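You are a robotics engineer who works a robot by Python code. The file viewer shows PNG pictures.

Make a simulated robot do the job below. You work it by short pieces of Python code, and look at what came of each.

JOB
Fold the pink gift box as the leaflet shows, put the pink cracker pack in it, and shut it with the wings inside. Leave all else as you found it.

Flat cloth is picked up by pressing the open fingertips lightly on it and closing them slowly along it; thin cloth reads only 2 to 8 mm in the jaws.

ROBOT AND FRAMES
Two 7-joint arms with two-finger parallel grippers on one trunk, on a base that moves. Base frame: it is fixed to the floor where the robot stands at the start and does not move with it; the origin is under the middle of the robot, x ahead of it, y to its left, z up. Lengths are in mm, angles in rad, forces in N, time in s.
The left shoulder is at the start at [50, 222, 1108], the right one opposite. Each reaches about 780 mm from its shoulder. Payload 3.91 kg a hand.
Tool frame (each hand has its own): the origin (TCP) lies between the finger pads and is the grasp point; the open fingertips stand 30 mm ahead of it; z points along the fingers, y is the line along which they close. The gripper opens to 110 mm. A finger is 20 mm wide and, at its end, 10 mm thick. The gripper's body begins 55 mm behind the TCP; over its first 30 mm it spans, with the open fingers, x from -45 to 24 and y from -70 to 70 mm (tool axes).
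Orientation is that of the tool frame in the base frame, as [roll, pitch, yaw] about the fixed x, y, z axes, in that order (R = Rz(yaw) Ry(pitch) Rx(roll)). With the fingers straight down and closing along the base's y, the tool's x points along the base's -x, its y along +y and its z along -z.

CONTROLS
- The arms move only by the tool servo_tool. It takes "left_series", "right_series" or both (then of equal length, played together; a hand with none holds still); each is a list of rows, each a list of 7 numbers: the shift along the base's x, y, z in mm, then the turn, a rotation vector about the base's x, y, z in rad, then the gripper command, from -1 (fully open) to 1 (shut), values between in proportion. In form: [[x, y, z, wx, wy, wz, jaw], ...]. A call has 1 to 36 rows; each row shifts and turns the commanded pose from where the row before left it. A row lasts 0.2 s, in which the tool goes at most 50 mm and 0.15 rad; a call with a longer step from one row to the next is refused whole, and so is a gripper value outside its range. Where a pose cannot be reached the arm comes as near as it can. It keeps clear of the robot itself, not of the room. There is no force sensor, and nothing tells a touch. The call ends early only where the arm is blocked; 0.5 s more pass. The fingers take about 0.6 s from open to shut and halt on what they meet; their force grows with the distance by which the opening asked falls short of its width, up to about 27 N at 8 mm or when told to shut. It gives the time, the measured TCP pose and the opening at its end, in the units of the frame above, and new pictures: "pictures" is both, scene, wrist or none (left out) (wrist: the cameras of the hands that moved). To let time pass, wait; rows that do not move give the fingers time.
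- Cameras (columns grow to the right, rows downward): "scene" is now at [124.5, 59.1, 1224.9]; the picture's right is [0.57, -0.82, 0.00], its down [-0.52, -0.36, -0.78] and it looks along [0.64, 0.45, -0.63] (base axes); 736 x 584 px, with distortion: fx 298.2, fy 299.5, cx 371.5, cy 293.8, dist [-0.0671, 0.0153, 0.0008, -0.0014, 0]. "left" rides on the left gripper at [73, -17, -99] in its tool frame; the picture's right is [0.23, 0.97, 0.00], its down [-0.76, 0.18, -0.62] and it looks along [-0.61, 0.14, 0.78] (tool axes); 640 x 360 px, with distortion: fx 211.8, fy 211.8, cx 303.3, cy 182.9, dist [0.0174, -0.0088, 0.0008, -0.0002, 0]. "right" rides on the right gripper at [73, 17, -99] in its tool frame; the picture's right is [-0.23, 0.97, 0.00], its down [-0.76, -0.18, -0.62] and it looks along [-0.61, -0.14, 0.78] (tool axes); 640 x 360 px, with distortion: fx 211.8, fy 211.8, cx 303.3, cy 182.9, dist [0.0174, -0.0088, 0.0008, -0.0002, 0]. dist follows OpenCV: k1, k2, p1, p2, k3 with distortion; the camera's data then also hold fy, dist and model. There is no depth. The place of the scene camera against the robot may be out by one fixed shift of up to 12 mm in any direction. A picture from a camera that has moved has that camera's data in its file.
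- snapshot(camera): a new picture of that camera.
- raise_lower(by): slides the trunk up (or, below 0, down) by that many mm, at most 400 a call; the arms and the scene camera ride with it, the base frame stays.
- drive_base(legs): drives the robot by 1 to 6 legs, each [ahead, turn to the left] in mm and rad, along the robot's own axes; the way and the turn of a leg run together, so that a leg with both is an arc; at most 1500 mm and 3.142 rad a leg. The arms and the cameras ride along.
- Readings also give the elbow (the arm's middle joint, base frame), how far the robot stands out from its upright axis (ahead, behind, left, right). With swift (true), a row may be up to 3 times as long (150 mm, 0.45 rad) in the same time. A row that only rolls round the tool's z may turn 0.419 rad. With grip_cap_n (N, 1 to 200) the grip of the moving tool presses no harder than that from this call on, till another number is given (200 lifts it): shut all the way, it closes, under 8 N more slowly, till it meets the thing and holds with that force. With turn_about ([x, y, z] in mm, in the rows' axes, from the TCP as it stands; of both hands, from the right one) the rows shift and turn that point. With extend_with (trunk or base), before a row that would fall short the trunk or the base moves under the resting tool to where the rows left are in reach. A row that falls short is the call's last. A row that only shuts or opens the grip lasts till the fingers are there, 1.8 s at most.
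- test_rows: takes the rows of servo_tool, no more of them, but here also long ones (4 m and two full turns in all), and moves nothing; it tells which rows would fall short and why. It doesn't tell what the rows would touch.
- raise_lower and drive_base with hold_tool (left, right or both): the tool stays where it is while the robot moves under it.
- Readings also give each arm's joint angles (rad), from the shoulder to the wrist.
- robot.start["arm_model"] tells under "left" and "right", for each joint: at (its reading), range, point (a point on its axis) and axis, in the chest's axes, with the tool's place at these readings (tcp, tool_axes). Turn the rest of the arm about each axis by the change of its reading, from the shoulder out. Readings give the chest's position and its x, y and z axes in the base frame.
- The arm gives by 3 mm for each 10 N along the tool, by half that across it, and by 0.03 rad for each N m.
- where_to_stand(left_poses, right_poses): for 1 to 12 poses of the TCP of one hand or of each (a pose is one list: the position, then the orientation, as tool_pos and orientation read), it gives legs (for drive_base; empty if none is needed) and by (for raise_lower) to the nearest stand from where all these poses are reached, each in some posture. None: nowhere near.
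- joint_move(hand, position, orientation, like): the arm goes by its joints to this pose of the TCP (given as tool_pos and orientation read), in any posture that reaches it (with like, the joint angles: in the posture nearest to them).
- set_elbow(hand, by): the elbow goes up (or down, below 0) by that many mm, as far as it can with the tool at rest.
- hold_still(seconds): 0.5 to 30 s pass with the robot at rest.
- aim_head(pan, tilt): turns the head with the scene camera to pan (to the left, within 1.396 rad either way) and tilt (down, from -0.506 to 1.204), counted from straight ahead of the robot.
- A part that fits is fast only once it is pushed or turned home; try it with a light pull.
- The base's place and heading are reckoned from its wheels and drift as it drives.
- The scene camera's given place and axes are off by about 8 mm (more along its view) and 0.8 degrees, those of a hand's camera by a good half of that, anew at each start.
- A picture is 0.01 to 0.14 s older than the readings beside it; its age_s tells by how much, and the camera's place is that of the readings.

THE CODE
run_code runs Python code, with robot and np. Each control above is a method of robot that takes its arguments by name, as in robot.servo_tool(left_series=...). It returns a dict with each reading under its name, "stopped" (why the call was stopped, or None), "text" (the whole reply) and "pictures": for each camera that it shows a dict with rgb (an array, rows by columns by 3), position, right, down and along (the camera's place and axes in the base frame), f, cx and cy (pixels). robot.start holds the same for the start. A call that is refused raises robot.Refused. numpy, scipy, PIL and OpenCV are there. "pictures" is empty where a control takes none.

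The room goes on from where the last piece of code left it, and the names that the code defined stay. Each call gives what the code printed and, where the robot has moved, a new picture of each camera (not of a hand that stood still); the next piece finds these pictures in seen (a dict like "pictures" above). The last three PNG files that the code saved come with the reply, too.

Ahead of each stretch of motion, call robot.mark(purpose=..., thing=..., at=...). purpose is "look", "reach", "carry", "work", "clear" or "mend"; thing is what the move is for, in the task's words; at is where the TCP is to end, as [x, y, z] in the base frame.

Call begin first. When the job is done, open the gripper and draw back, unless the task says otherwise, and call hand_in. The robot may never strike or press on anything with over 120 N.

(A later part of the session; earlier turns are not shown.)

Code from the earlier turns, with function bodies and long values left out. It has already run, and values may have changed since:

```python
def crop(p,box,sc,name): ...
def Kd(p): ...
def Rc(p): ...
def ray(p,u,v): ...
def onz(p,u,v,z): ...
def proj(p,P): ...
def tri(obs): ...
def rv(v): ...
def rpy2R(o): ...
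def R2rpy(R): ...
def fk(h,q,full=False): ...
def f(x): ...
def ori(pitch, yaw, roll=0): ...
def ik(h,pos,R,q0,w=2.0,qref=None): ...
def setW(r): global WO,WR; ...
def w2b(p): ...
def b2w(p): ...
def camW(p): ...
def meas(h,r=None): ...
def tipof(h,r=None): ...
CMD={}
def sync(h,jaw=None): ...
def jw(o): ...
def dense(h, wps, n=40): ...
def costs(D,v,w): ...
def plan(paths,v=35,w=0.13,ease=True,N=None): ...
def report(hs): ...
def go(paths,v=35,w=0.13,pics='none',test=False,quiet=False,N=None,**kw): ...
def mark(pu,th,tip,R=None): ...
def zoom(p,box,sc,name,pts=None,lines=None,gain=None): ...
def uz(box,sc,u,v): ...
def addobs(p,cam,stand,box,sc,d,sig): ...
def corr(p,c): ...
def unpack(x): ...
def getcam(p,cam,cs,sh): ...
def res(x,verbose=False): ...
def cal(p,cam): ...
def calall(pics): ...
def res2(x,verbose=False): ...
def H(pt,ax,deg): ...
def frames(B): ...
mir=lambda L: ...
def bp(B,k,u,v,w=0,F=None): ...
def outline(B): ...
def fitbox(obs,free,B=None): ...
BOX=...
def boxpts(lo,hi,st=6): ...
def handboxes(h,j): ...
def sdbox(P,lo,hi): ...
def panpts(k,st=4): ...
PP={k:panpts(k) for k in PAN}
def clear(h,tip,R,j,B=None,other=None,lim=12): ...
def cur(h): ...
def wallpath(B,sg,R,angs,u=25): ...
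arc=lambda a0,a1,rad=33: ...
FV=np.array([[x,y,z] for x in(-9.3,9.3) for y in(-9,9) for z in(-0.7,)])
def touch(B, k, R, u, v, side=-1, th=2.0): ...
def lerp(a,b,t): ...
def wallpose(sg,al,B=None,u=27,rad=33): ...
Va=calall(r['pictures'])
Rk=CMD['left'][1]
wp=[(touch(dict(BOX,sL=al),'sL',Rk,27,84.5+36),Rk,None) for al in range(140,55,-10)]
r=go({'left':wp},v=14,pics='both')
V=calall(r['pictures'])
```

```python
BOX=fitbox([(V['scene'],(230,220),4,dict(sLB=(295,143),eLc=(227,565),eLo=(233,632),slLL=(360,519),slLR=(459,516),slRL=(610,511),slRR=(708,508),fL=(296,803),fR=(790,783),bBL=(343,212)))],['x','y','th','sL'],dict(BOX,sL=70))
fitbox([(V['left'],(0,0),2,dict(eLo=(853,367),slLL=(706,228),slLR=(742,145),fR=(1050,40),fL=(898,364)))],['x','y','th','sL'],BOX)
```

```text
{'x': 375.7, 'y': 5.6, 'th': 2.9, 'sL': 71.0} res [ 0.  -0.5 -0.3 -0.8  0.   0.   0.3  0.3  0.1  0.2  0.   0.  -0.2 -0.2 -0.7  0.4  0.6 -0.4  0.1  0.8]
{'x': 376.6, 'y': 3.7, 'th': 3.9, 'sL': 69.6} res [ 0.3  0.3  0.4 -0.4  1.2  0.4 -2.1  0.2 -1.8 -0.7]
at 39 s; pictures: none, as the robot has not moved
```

```python
def wallpose(sg,al,B=None,u=27,rad=33,pit=55):
    t=(al-70)/80;R=ori(lerp(35,pit,t),-sg*lerp(56,72,t));k='sL' if sg>0 else 'sR';B=dict(B or BOX);B[k]=al
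    return (touch(B,k,R,u,sg*(84.5+rad)),R,None)
Rk=ori(55,-76)
wpA=[(touch(dict(BOX,sL=al),'sL',Rk,62,84.5+34),Rk,None) for al in [68]+list(range(80,161,10))]
wpB=[(touch(dict(BOX,sL=al),'sL',Rk,62,84.5+35),Rk,None) for al in (170,178)]
for (p,R,j),al in zip(wpA+wpB,[70]+list(range(80,171,10))+[178]): print(al,p,clear('left',p,R,1,dict(BOX,sL=al),cur('right')))
go({'left':wpA+wpB},v=10,test=True)
```

```text
70 [435.03 116.58 867.57] {'f+:sL': 0.6, 'f-:sL': 2.7, 'g+:sL': 9.2, 'g-:sL': 11.7}
80 [435.6  109.99 870.12] {'f+:sL': -0.0, 'f-:sL': 1.8, 'g+:sL': 10.3}
90 [435.96 104.14 871.16] {'f+:sL': 0.1, 'f-:sL': 1.8}
100 [436.23  98.16 871.24] {'f+:sL': 0.1, 'f-:sL': 1.8}
110 [436.42  92.14 870.44] {'f+:sL': -0.2, 'f-:sL': 1.6}
120 [436.57  86.04 869.  ] {'f+:sL': -0.9, 'f-:sL': 1.1}
130 [436.81  79.38 867.34] {'f+:sL': -0.4, 'f-:sL': 1.0}
140 [437.28  71.39 865.53] {'cam:hand': 37.0, 'f+:sL': -0.6, 'f-:sL': 0.7}
150 [437.8   63.51 863.77] {'cam:hand': 29.0, 'f+:sL': -0.5, 'f-:sL': 0.3}
160 [437.92  57.44 860.73] {'f+:hand': 39.4, 'f-:hand': 39.6, 'g+:hand': 39.1, 'body:hand': 35.9, 'cam:hand': 22.6, 'f+:base': 12.0, 'f+:sL': -0.6, 'f-:sL': 0.3}
170 [437.61  52.67 855.88] {'f+:table': 9.1, 'f+:hand': 35.3, 'f-:table': 9.1, 'f-:hand': 35.4, 'g+:hand': 37.5, 'body:hand': 30.4, 'cam:hand': 17.3, 'f+:base': 7.2, 'f-:base': 7.2, 'f+:sL': -0.4, 'f-:sL': -0.4}
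178 [437.09  51.08 851.02] {'f+:table': 4.3, 'f+:hand': 35.1, 'f-:table': 4.3, 'f-:hand': 35.1, 'g+:hand': 38.3, 'body:hand': 28.2, 'cam:hand': 14.9, 'f+:base': 2.6, 'f-:base': 2.3, 'f+:sL': -0.9, 'f-:sL': -0.3}
12 every row is in reach
at 39 s; pictures: scene
```

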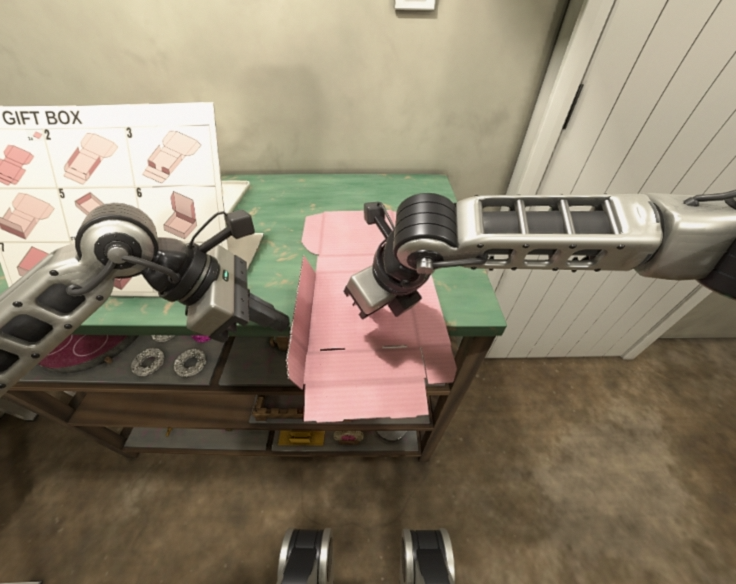

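```python
Rk=ori(51,-76)
wpA=[(touch(dict(BOX,sL=al),'sL',Rk,62,84.5+34),Rk,None) for al in [68]+list(range(80,161,10))+[164]]
mark('work','left side wall of the pink gift box',*wpA[-1][:2])
r=go({'left':wpA},v=11,pics='both');Va=calall(r['pictures'])
zoom(Va['scene'],(230,220,470,430),4,'a.png',lines=outline(dict(BOX,sL=160)));zoom(Va['left'],(0,0,640,360),2,'b.png')
```

```text
left tip [440.09  59.7  863.6 ] err [2.2  4.08 4.17] rot [0.54 0.11 0.15] open 0.0 q [0.693, 0.63, -0.698, 1.939, -1.881, 1.381, -0.421]
t 41.0 stopped None
at 41 s; pictures: scene, left, a.png, b.png
```

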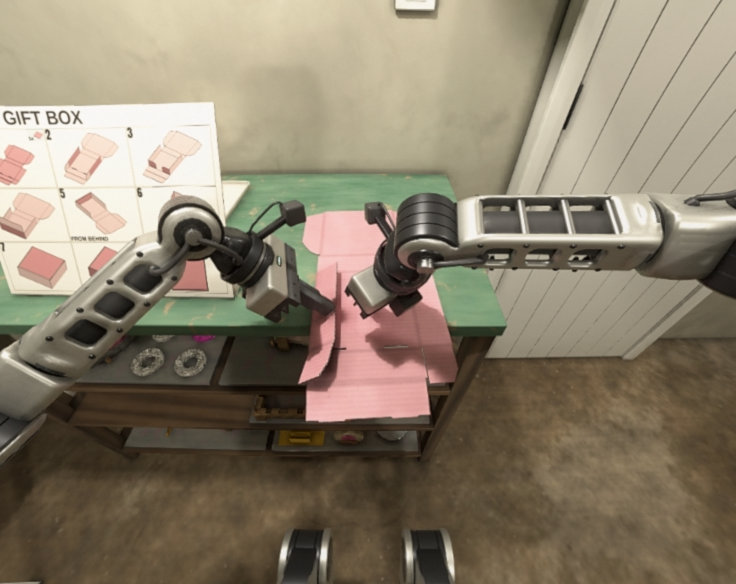

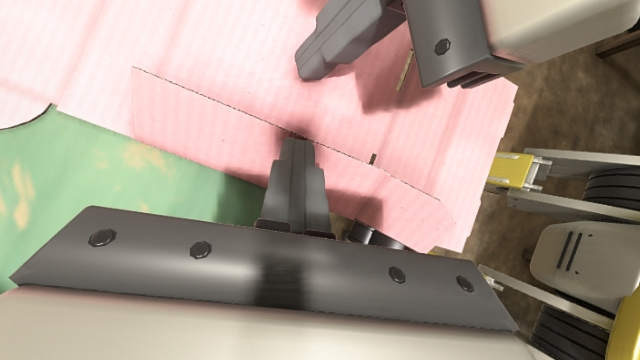

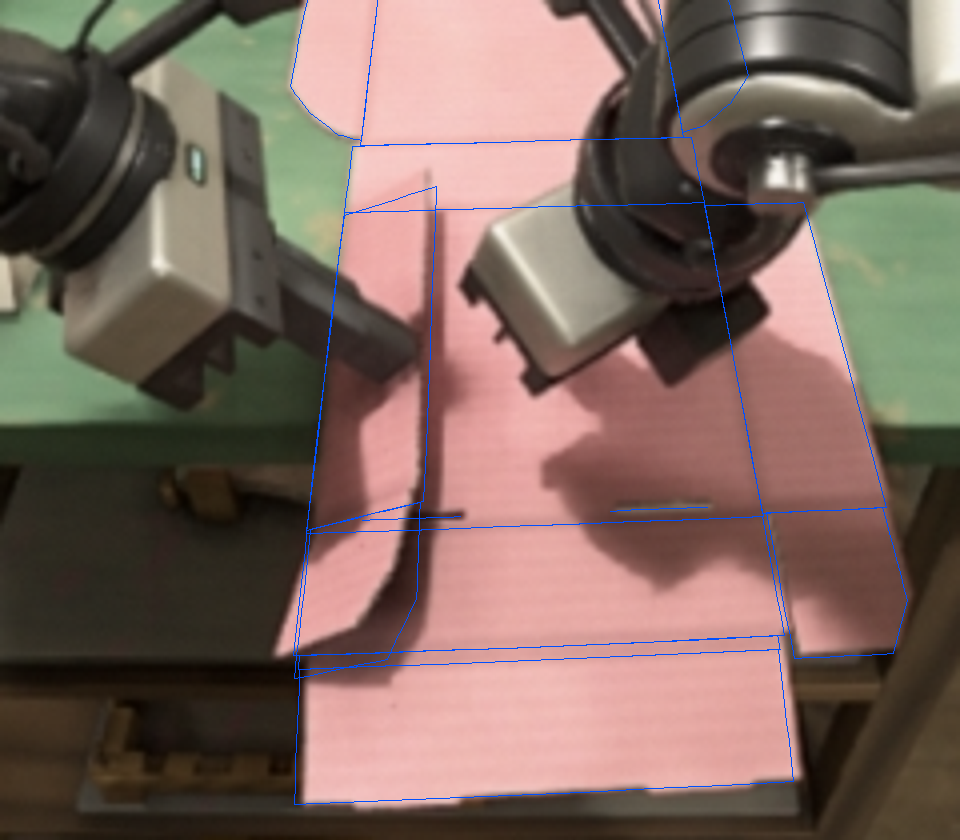

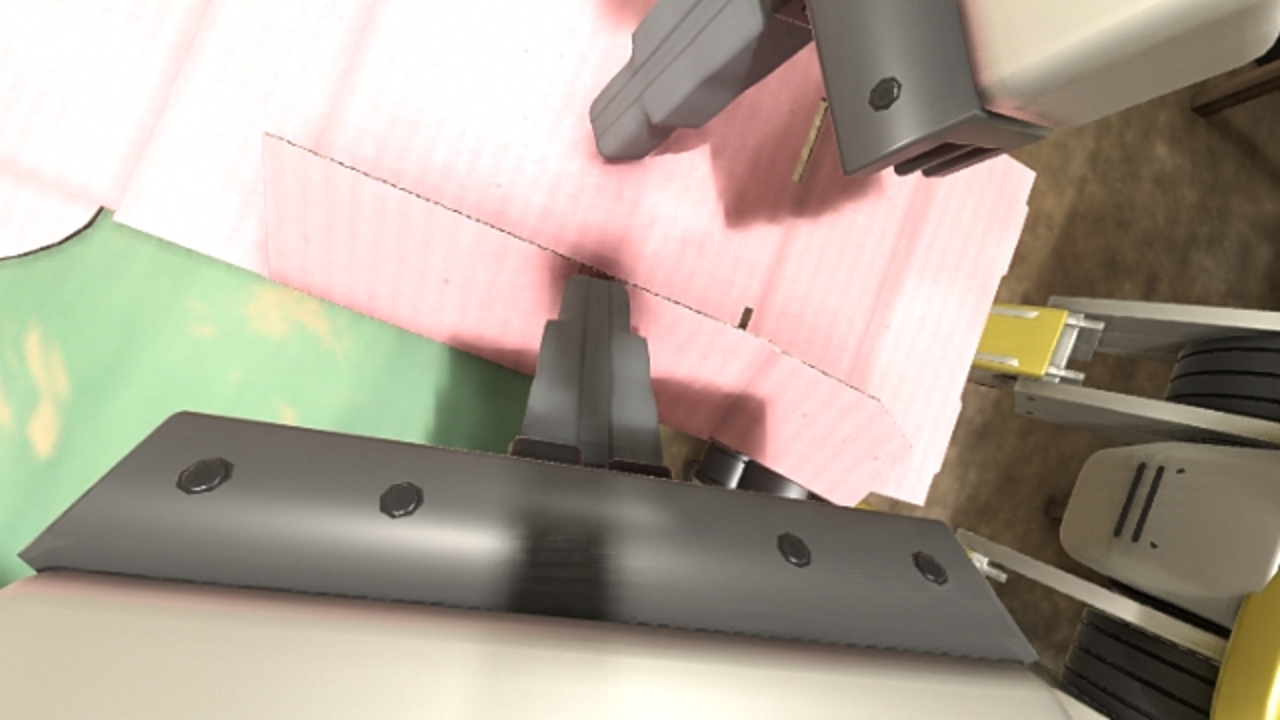

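```python
B2=fitbox([(Va['scene'],(230,220),4,dict(sLB=(428,170),eLc=(386,585),eLo=(357,626),eLi=(275,657),slLR=(465,514),slRL=(615,508),slRR=(712,505),fL=(304,804),fR=(802,778))),(Va['left'],(0,0),2,dict(sLB=(264,132),eLc=(880,401),eLo=(912,446),fL=(924,505),fR=(1036,175),slLR=(749,308),slRL=(797,181)))],['x','y','th','sL','eL'],dict(BOX,sL=150))
zoom(Va['scene'],(285,320,365,430),9,'a.png');zoom(Va['left'],(320,130,520,280),6,'b.png',gain=(120,255))
```

```text
{'x': 376.7, 'y': 1.3, 'th': 3.2, 'sL': 144.6, 'eL': -12.5} res [ 0.4 -0.8  1.8 -4.2  0.3  0.2  1.4  0.6  1.8  0.2  1.9  0.2  1.7 -0.2  1.5 -0.4  1.5 -0.3  1.9  1.2 -0.9  2.7 -1.2  3.3 -2.8 -0.1 -0.7  0.4  0.4
 -0.3  0.   0.5]
at 41 s; pictures: a.png, b.png
```

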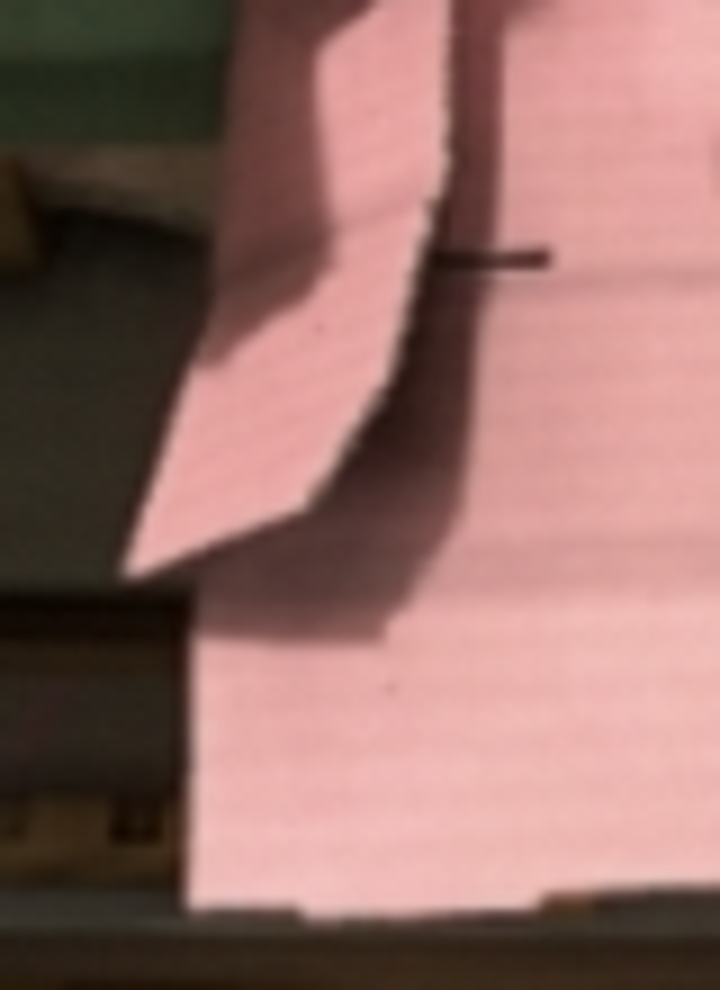

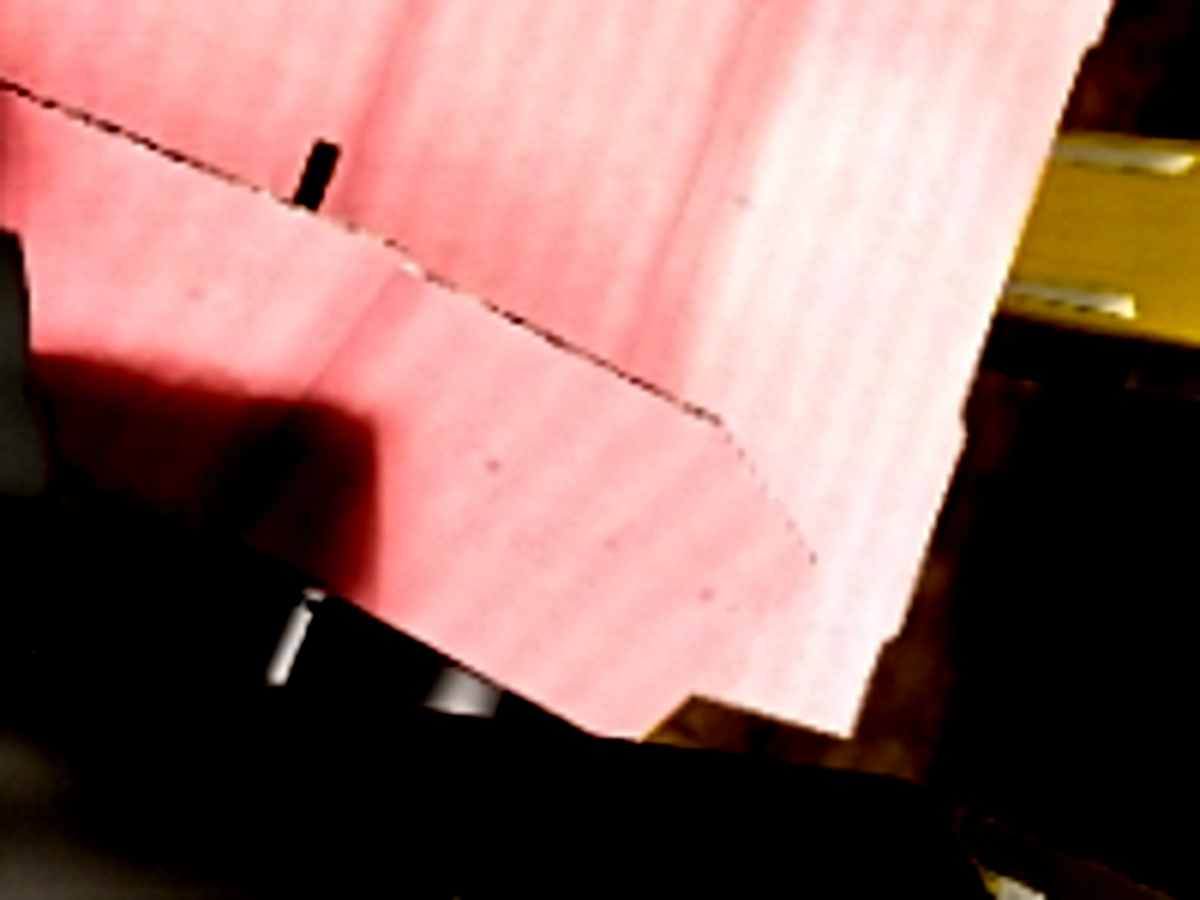

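```python
BOX=dict(B2,sL=71,eL=-5)
wp=[(touch(dict(BOX,sL=al),'sL',Rk,62,84.5+37),Rk,None) for al in list(range(140,69,-10))+[64]]
mark('clear','left side wall of the pink gift box',*wp[-1][:2])
r=go({'left':wp},v=14,pics='both');V=calall(r['pictures'])
zoom(V['scene'],(230,220,470,430),4,'a.png',lines=outline(BOX))
```

```text
left tip [434.89 115.15 870.75] err [-0.32 -0.38  2.15] rot [0.09 0.05 0.16] open 0.0 q [0.635, 0.784, -0.593, 1.96, -1.737, 1.374, -0.534]
t 42.7 stopped None
at 43 s; pictures: scene, left, a.png
```

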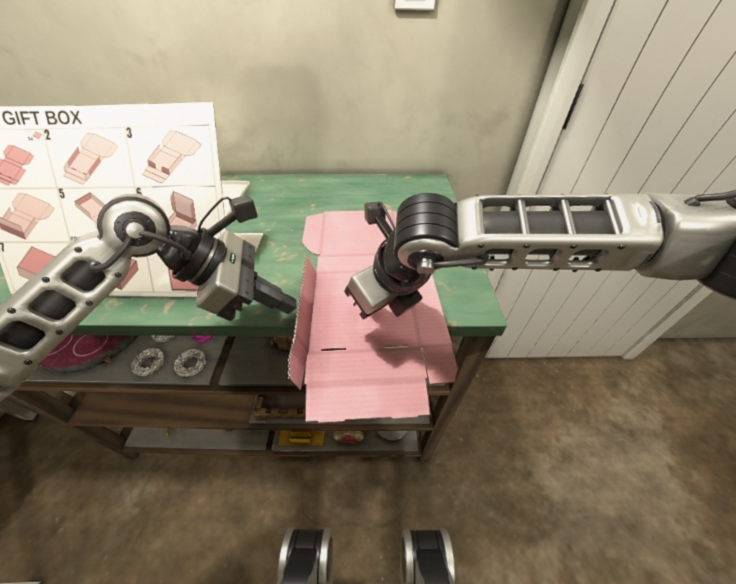

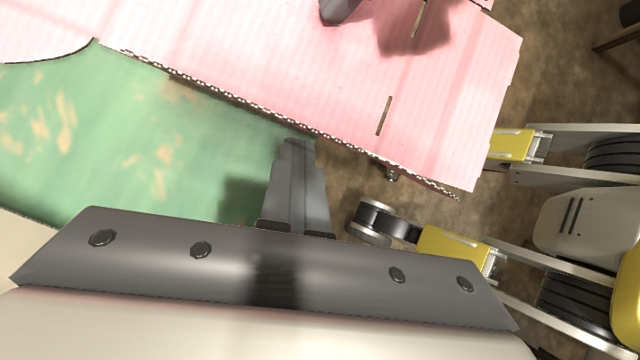

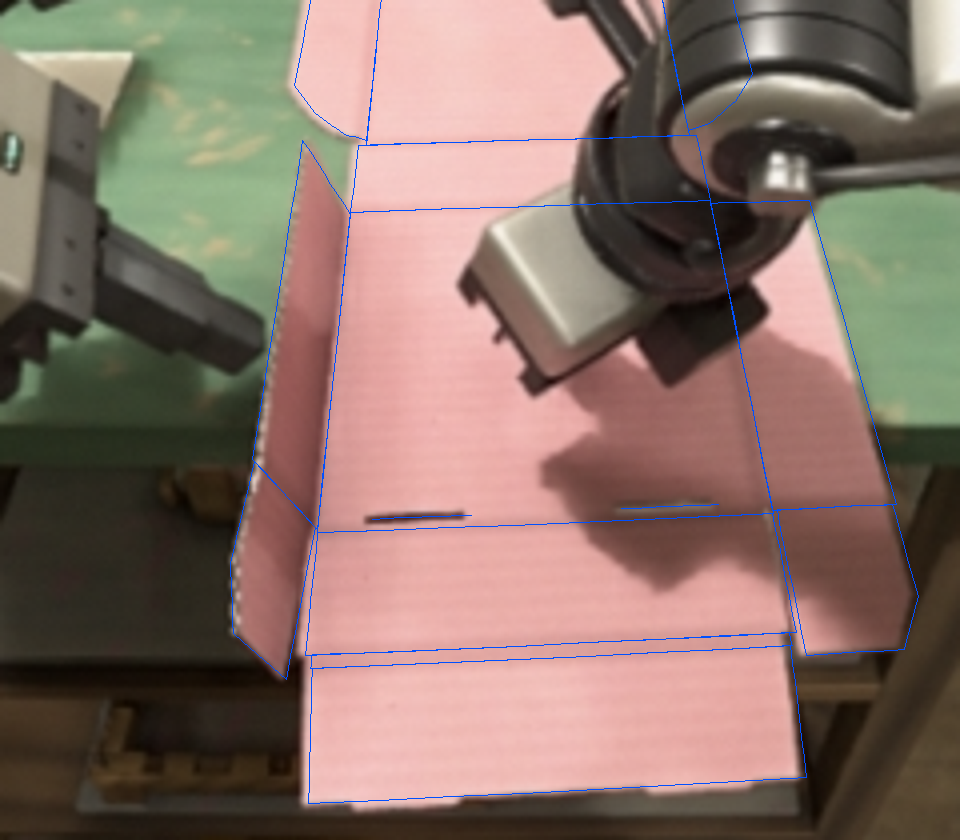

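```python
BOX=fitbox([(V['scene'],(230,220),4,dict(sLB=(303,143),eLc=(234,565),eLo=(237,632),slLL=(365,520),slLR=(464,516),slRL=(615,510),slRR=(712,507),fL=(303,805),fR=(799,779),bBL=(346,212)))],['x','y','th','sL','eL'],BOX)
def check(paths,B=None,v=35,w=0.13,lim=12,N=None):
    rows,ends,poses=plan(paths,v,w,N=N);n=len(next(iter(rows.values())))
    for k in range(1,n+1):
        st={}
        for h in('left','right'):
            if h in poses: R=poses[h][1][k].as_matrix();st[h]=(h,poses[h][0][k]+30*R[:,2],R,rows[h][k-1][6])
            else: st[h]=cur(h)
        for h in paths:
            c=clear(*st[h],B,st['right' if h=='left' else 'left'],lim)
            if c: print(k,h,np.round(st[h][1]),c)
Rh=ori(90,-15);hL=bp(BOX,'base',142,10)
Rr=ori(35,62)
ptsR=wallpath(BOX,-1,Rr,[(68,8),(42,-16),(29,-20),(27,0)]+arc(38,60),u=20)
pL=[([452,125,912],ori(60,-65),None),([485,85,915],ori(75,-40),None),(hL+[-3,8,50],ori(88,-18),None),(hL+[0,0,12],Rh,None)]
pR=[([452,-10,868],None,None),([425,-120,885],ori(50,50),None),(ptsR[0]+[0,-4,8],Rr,None),(ptsR[1],None,None),(ptsR[2],None,None)]
check({'left':pL,'right':pR},BOX,v=28);go({'left':pL,'right':pR},v=28,test=True)
```

```text
{'x': 376.1, 'y': 3.6, 'th': 3.3, 'sL': 73.9, 'eL': -2.7} res [-0.2 -0.7 -0.1 -0.7  0.   0.3  0.3  0.1  0.2  0.1  0.1  0.   0.  -0.3 -0.5  0.   0.2  0.1 -0.1  0.9]
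1 left [439. 118. 880.] {'f+:sL': 1.9, 'f-:sL': 3.8}
1 right [454.  -6. 853.] {'f+:table': 7.9, 'f-:table': 7.9, 'f+:base': 5.9, 'f-:base': 5.9}
9 right [ 407. -157.  853.] {'f+:table': 9.6}
10 right [ 405. -147.  836.] {'f+:table': 6.2, 'f-:sR': 9.4}
11 right [ 404. -129.  818.] {'f+:table': 6.3, 'g+:table': 10.0, 'body:table': 11.6, 'f+:sR': 10.1, 'f-:sR': 6.8, 'g-:sR': 5.1, 'f-:eR': 9.6, 'g-:eR': 6.3}
12 right [ 403. -117.  814.] {'f+:table': 7.0, 'g+:table': 10.7, 'body:table': 2.2, 'f+:sR': 5.5, 'f-:sR': 5.1, 'g+:sR': 4.3, 'g-:sR': 0.5, 'f-:eR': 6.1, 'g+:eR': 11.6, 'g-:eR': -0.0}
12 every row is in reach
at 43 s; pictures: scene
```

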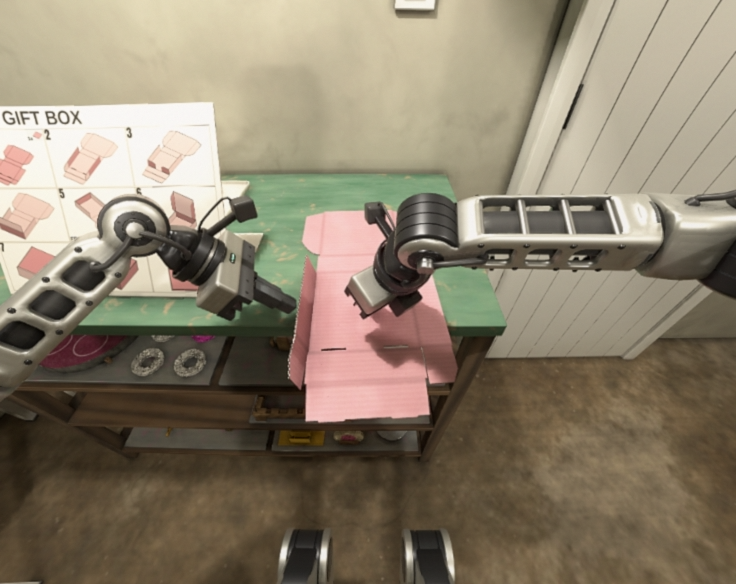

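```python
Rr=ori(36,57)
ptsR=wallpath(BOX,-1,Rr,[(68,8),(42,-16),(29,-20),(27,0)]+arc(38,60),u=16)
pL=[([444,127,890],None,None),([455,122,915],ori(60,-65),None),([485,85,918],ori(75,-40),None),(hL+[-3,8,50],ori(88,-18),None),(hL+[0,0,10],Rh,None)]
pR=[([452,-10,868],None,None),([420,-120,885],ori(50,50),None),(ptsR[0]+[-3,-4,8],Rr,None),(ptsR[1],None,None)]
check({'left':pL,'right':pR},BOX,v=26);print(clear('right',ptsR[2],Rr,1,BOX))
mark('reach','right side wall of the pink gift box',ptsR[1],Rr)
go({'left':pL,'right':pR},v=26)
mark('work','pink gift box (hold its base)',hL,Rh)
r=go({'left':[(np.r_[hL[:2],838.5],None,None)],'right':[(ptsR[2],None,None)]},v=6,pics='both');V=calall(r['pictures'])
zoom(V['scene'],(250,220,490,430),4,'a.png',lines=outline(BOX))
```

```text
1 left [440. 121. 879.] {'f+:sL': 5.3, 'f-:sL': 7.0}
1 right [454.  -5. 851.] {'f+:table': 6.1, 'f-:table': 6.1, 'f+:base': 4.1, 'f-:base': 4.2}
12 right [ 399. -138.  826.] {'f+:table': 10.5, 'f+:sR': 9.4, 'f-:sR': 5.4, 'f-:eR': 9.2}
13 left [517.  22. 853.] {'f+:base': 10.0, 'f-:base': 10.0}
13 right [ 400. -131.  818.] {'f+:table': 10.2, 'f+:sR': 10.4, 'f-:sR': 6.4, 'g-:sR': 6.1, 'f-:eR': 7.6, 'g-:eR': 5.5}
{'f+:table': 10.9, 'body:table': 10.2, 'f+:sR': 5.1, 'f-:sR': 4.7, 'g+:sR': 3.7, 'g-:sR': 1.0, 'f+:eR': 9.0, 'f-:eR': 4.7, 'g+:eR': 7.4, 'g-:eR': -1.2}
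left tip [517.6  22.1 855.1] err [0.57 0.37 2.1 ] rot [0.14 0.44 0.15] open 0.0 q [1.29, 0.133, -1.204, 1.166, -1.957, 1.752, 0.688]
right tip [ 400.29 -130.94  820.38] err [0.56 0.   2.2 ] rot [ 0.3  -0.01  0.04] open 0.0 q [1.176, 1.25, -1.758, 2.189, -2.143, 0.257, 0.145]
t 45.8 stopped None
left tip [518.06  21.45 841.9 ] err [ 0.91 -0.25  3.4 ] rot [0.08 0.22 0.09] open 0.0 q [1.269, 0.136, -1.216, 1.162, -1.97, 1.726, 0.682]
right tip [ 399.83 -117.4   814.7 ] err [0.77 0.58 0.5 ] rot [ 0.33 -0.07 -0.06] open 0.0 q [1.093, 1.21, -1.682, 2.19, -2.274, 0.291, 0.26]
t 46.6 stopped None
at 47 s; pictures: scene, right, left, a.png
```

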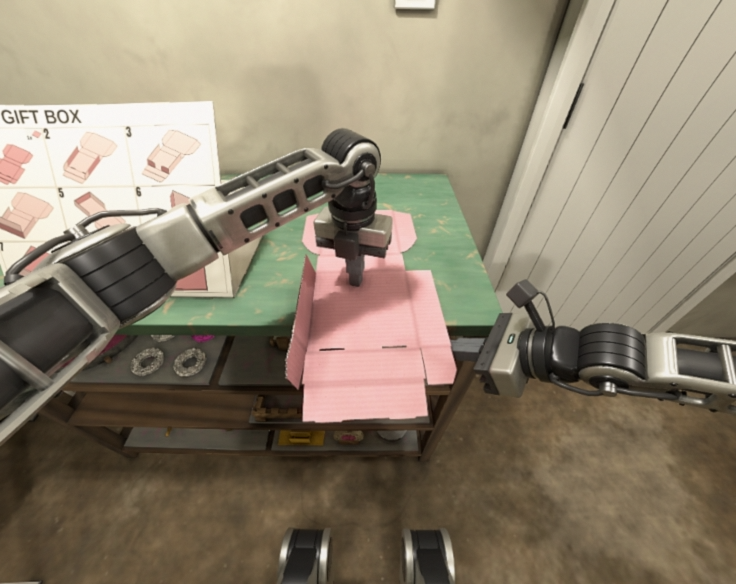

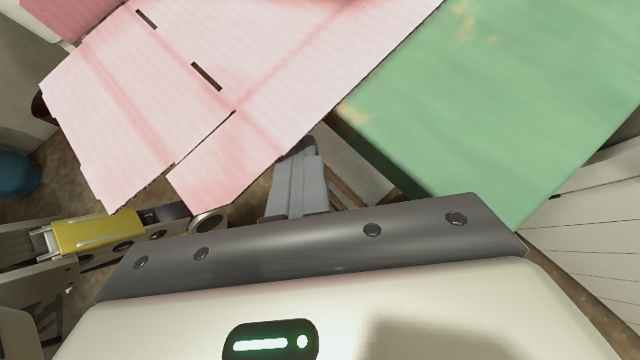

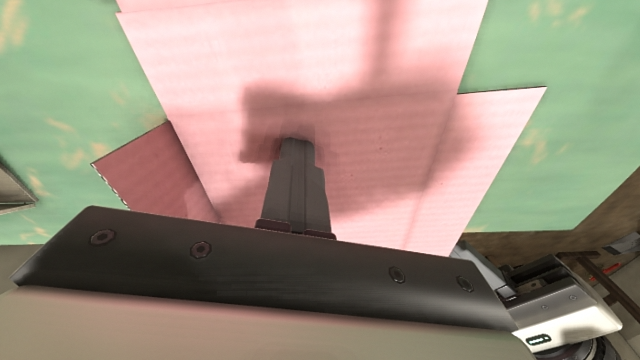

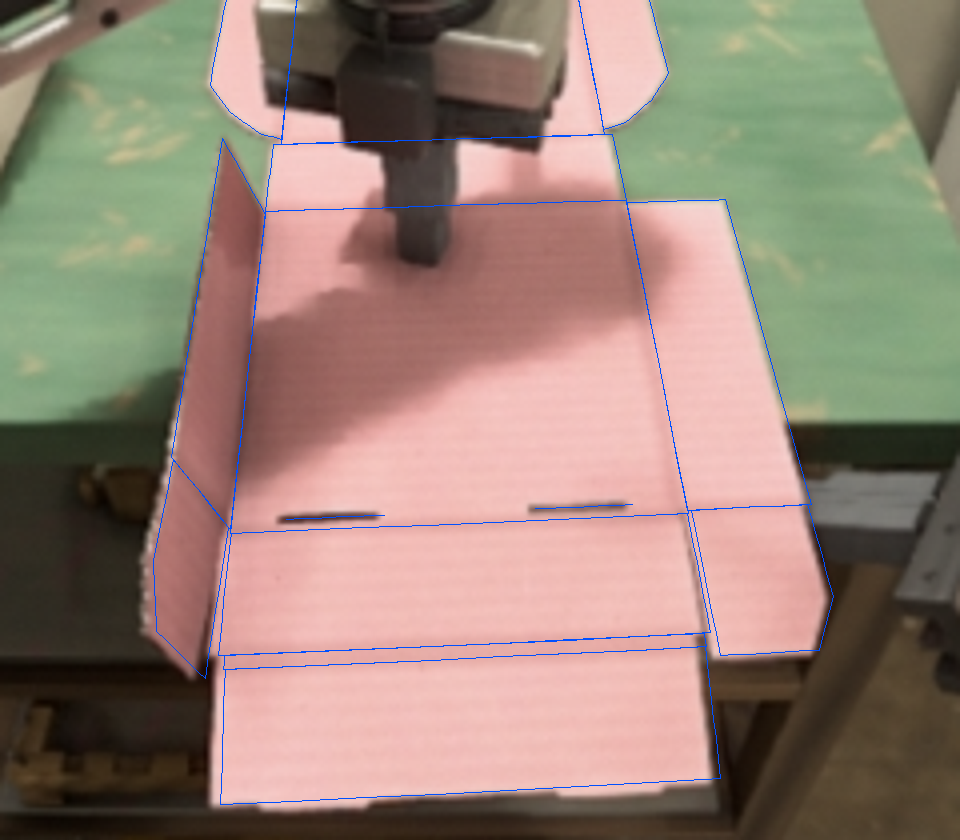

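```python
BOX['o'][2]=842.3;BOX['o'][1]=4.6;BOX['sL']=72
wp=[(p,None,None) for p in ptsR[3:6]]
for al in list(range(60,151,10))+[153]:
    t=(al-60)/70;R=ori(lerp(36,53,t),lerp(57,76,t));wp.append((touch(dict(BOX,sR=al),'sR',R,lerp(18,45,t),-84.5-33),R,None))
for (p,R,j),al in zip(wp,[15,41,52]+list(range(60,151,10))+[153]): print(al,p,clear('right',p,Rr if R is None else R,1,dict(BOX,sR=al),cur('left'),8))
go({'right':wp},v=10,test=True)
```

```text
15 [ 398.9  -116.07  834.06] {'f+:sR': -1.2, 'f-:sR': -2.6, 'g+:sR': 2.5, 'g-:sR': -1.4, 'f+:eR': 7.1, 'f-:eR': -1.8, 'g+:eR': 7.1, 'g-:eR': -3.2}
41 [ 398.84 -115.08  854.38] {'f+:sR': 3.3, 'f-:sR': -0.3, 'g-:sR': 5.0, 'f-:eR': 2.0, 'g-:eR': 3.6}
52 [ 398.59 -110.73  858.97] {'f+:sR': 4.4, 'f-:sR': 0.6, 'g-:sR': 5.3, 'f-:eR': 3.3, 'g-:eR': 4.4}
60 [ 404.14 -105.9   861.79] {'f+:sR': 3.9, 'f-:sR': -0.1, 'g-:sR': 3.5, 'g-:eR': 4.6}
70 [ 407.99 -100.74  864.86] {'f+:sR': 4.0, 'f-:sR': -0.1, 'g-:sR': 5.9}
80 [411.75 -95.13 867.05] {'f+:sR': 4.0, 'f-:sR': 0.0}
90 [415.45 -89.23 868.36] {'f+:sR': 3.8, 'f-:sR': 0.2}
100 [419.06 -83.15 868.82] {'f+:sR': 3.4, 'f-:sR': 0.0}
110 [422.54 -76.95 868.55] {'f+:sR': 2.8, 'f-:sR': -0.4}
120 [425.88 -70.53 867.68] {'f+:sR': 1.9, 'f-:sR': -0.4}
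130 [429.04 -63.65 866.32] {'cam:hand': 39.4, 'f+:sR': 1.6, 'f-:sR': -0.2}
140 [428.92 -55.31 864.8 ] {'cam:hand': 33.0, 'f+:sR': 1.2, 'f-:sR': -0.6}
150 [428.75 -48.   863.6 ] {'cam:hand': 27.8, 'f+:sR': 0.8, 'f-:sR': -0.2}
153 [428.61 -46.09 862.87] {'cam:hand': 26.1, 'f+:sR': 0.6, 'f-:sR': -0.3}
15 every row is in reach
at 47 s; pictures: scene
```

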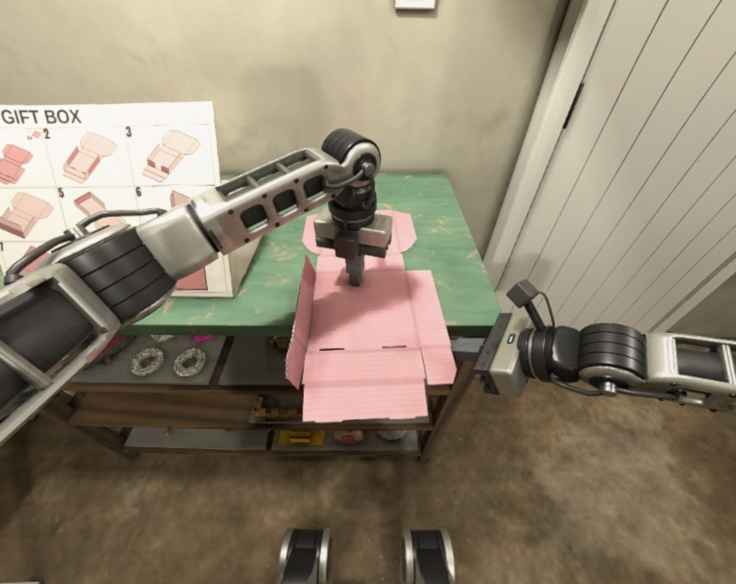

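```python
mark('work','right side wall of the pink gift box',*wp[-1][:2])
r=go({'right':wp,'left':[(np.r_[hL[:2],837.5],None,None)]},v=10,pics='both');Va=calall(r['pictures'])
zoom(Va['scene'],(250,220,490,430),4,'a.png',lines=outline(dict(BOX,sR=143)))
```

```text
right tip [428.11 -45.7  865.66] err [-0.63  0.39  2.77] rot [ 0.04 -0.13 -0.24] open 0.0 q [1.487, 0.82, -1.703, 1.97, -1.567, 0.778, -0.223]
left tip [518.29  22.04 841.3 ] err [1.08 0.33 3.8 ] rot [0.12 0.09 0.15] open 0.0 q [1.267, 0.136, -1.22, 1.162, -1.974, 1.723, 0.682]
t 50.0 stopped None
at 50 s; pictures: scene, right, a.png
```

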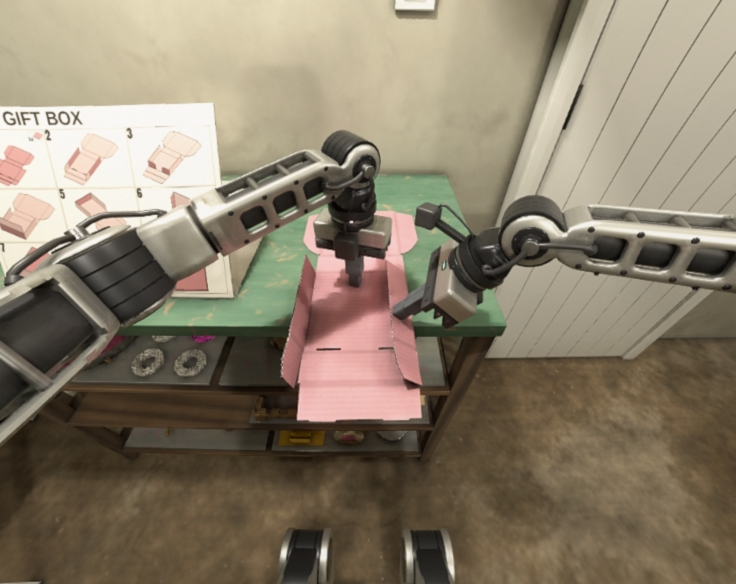

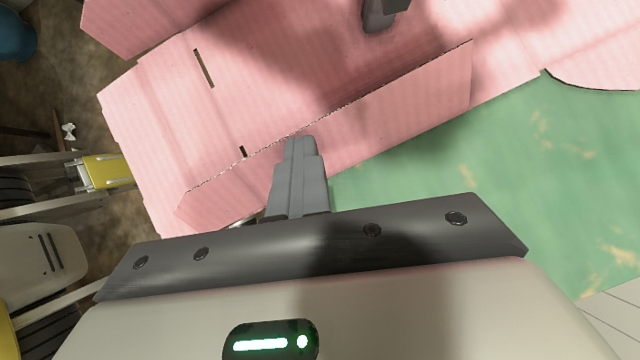

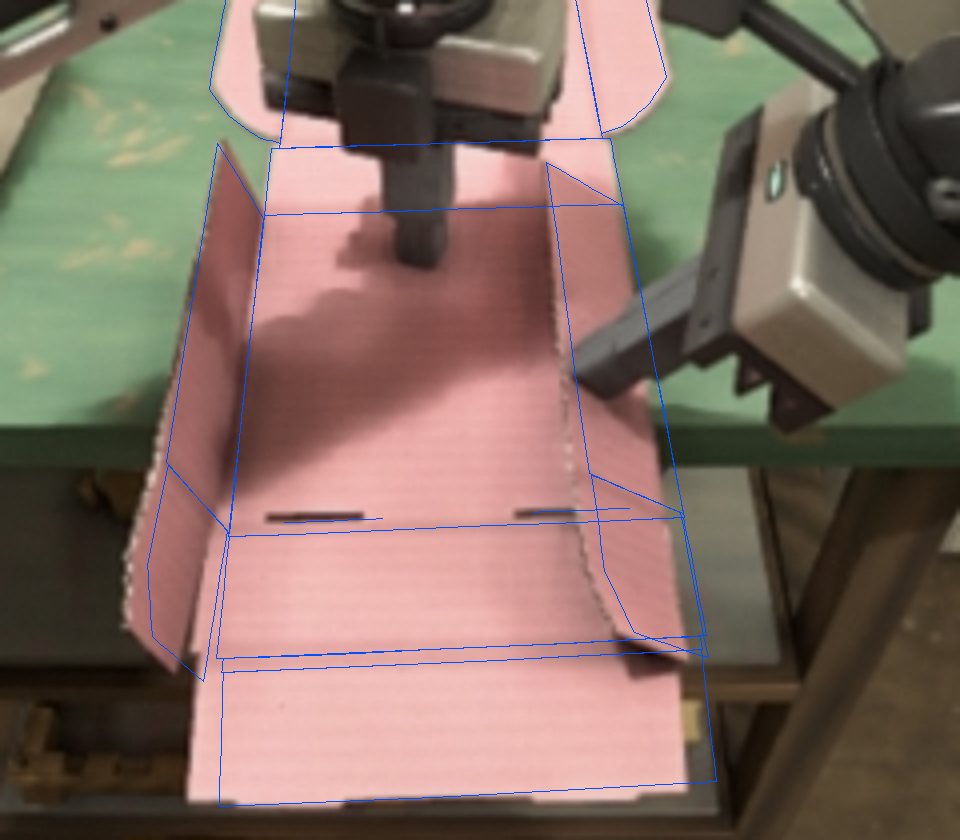

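```python
B3=fitbox([(Va['scene'],(250,220),4,dict(sRB=(547,160),eRc=(589,577),eRo=(616,636),eRi=(689,660),slLL=(266,517),slLR=(363,516),slRL=(515,513),fL=(187,801),fR=(687,791),sLB=(223,138),eLo=(127,626))),(Va['right'],(0,0),1,dict(sRB=(472,40),eRc=(185.5,192),eRo=(175,212),slLL=(195,49),slLR=(212,87),slRL=(241.5,146),fL=(96,95)))],['x','y','th','sR','eR','sL','eL'],dict(BOX,sR=140))
```

```text
{'x': 375.1, 'y': 10.2, 'th': 1.4, 'sR': 140.5, 'eR': -1.4, 'sL': 75.2, 'eL': -5.4} res [ 0.8  0.7  0.5 -0.7  0.6  0.2  0.5  1.6  1.   0.7  1.2  0.7  0.8  0.9  1.1  0.1  0.8  0.4  0.1  0.2  0.   0.7 -0.  -0.4  0.8 -0.1 -0.3 -0.5 -0.1
 -0.8  0.9 -0.9 -0.6 -1.1 -0.  -2.2]
at 50 s; pictures: none, as the robot has not moved
```

```python
BOX=dict(B3,sL=73,eL=-3,sR=70,eR=0);BOX['o']=BOX['o']+[0,-0.5,0]
def paneldist(h,tip,R,j,B,k,parts=('f+','f-','g+','g-')):
    X=((PP[k]@frames(B)[k].T)[:,:3]-(np.array(tip)-30*R[:,2]))@R;hb=handboxes(h,j)
    return min(sdbox(X,*hb[n]).min() for n in parts)-1
def touch2(h,B,k,R,u,v,gap=0,side=-1):
    F=frames(B)[k];n=F[:3,2]*side;c=(F@[u,v,-1,1])[:3]
    for d in np.arange(45,-5,-0.5):
        if paneldist(h,c+n*d,R,1,B,k)<=gap: break
    return c+n*d
def earpath(h,sg,B,yaws,es,pit=62):
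    s_,e_=('sL','eL') if sg>0 else ('sR','eR');out=[]
    for e in es:
        C=dict(B);C[e_]=max(e,0);C[s_]=B[s_]+0.27*0.5*max(e,0)*0.75*np.cos(np.radians(e))
        R=ori(pit,np.interp(e,[0,150],yaws));out.append(((touch2(h,C,e_,R,-38,sg*(84.5+21),gap=max(0,-e)),R,None),C))
    return out
Rk=CMD['right'][1]
rel=[(touch(dict(BOX,sR=al),'sR',Rk,lerp(45,25,(140-al)/80),-84.5-36),Rk,None) for al in list(range(135,69,-13))+[60]]
ep=earpath('right',-1,BOX,[66,5],[-5]+list(range(10,151,14)))
for (p,R,j),C in ep: print(C['eR'],round(C['sR']),p,clear('right',p,R,1,C,cur('left'),8))
print(rel[-1][0]);go({'right':rel+[w for w,C in ep]},v=13,test=True)
```

```text
0 70 [ 339.82 -101.16  855.36] {'f-:eR': 4.5, 'g-:eR': 5.5}
10 71 [337.76 -88.79 860.  ] {'f+:eR': 2.4, 'f-:eR': -0.2, 'g+:eR': 4.6, 'g-:eR': 3.5}
24 72 [337.31 -78.52 863.45] {'f+:eR': 2.0, 'f-:eR': -0.2, 'g+:eR': 5.5, 'g-:eR': 5.2}
38 73 [340.1  -67.77 866.66] {'f+:eR': 0.2, 'f-:eR': -0.4, 'g+:eR': 5.2, 'g-:eR': 5.5}
52 73 [343.77 -59.92 868.94] {'f+:eR': -0.1, 'f-:eR': 1.7, 'g+:eR': 6.6, 'g-:eR': 7.9}
66 73 [350.08 -52.9  871.29] {'f+:eR': -0.4, 'f-:eR': 2.1, 'g+:eR': 6.2}
80 71 [357.06 -48.21 873.55] {'f+:eR': -0.2, 'f-:eR': 3.5, 'g+:eR': 6.9}
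94 69 [366.7  -45.62 875.82] {'f+:eR': -0.1, 'f-:eR': 4.1, 'g+:eR': 6.9}
108 67 [376.53 -45.79 877.7 ] {'f+:eR': -0.3, 'f-:eR': 5.0, 'g+:eR': 7.8}
122 63 [387.73 -49.21 878.4 ] {'f+:eR': -0.2, 'f-:eR': 4.7}
136 60 [396.2  -53.77 878.32] {'f+:eR': -0.0, 'f-:eR': 7.2}
150 57 [405.22 -61.45 875.62] {'f+:eR': -0.1, 'f-:eR': 7.4}
[ 406.22 -102.69  865.91]
21 every row is in reach
at 50 s; pictures: scene
```

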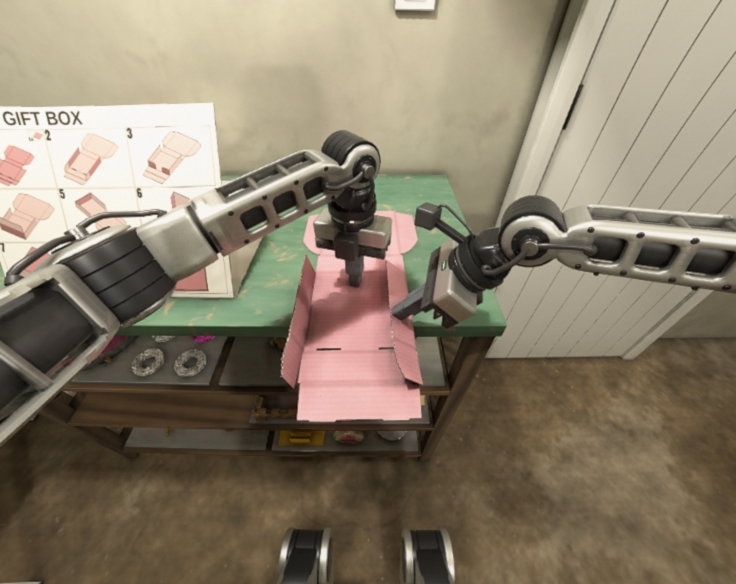

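```python
mark('reach','right ear of the pink gift box',*ep[0][0][:2])
go({'right':rel+[(ep[0][0][0]+[20,-5,2],ori(59,69),None),ep[0][0]],'left':[(np.r_[hL[:2],835.5],None,None)]},v=16)
mark('work','right ear of the pink gift box',*ep[-1][0][:2])
r=go({'right':[w for w,C in ep[1:]]},v=11,pics='both');Va=calall(r['pictures'])
zoom(Va['scene'],(250,220,490,430),4,'a.png',lines=outline(ep[-1][1]));zoom(Va['right'],(0,0,640,360),2,'b.png')
```

```text
right tip [ 340.57 -100.33  857.82] err [0.73 0.83 2.45] rot [ 0.   -0.03 -0.02] open 0.0 q [1.559, 1.03, -1.798, 2.375, -1.873, 0.935, 0.26]
left tip [518.3   21.73 841.3 ] err [1.   0.04 5.8 ] rot [ 0.07 -0.08  0.09] open 0.0 q [1.271, 0.136, -1.218, 1.164, -1.972, 1.726, 0.684]
t 53.0 stopped None
right tip [403.97 -59.07 875.22] err [-1.26  2.36 -0.41] rot [ 0.03 -0.01  0.05] open 0.0 q [1.494, 0.531, -1.641, 2.21, -2.175, 1.541, 1.614]
t 55.9 stopped None
at 56 s; pictures: scene, right, a.png, b.png
```

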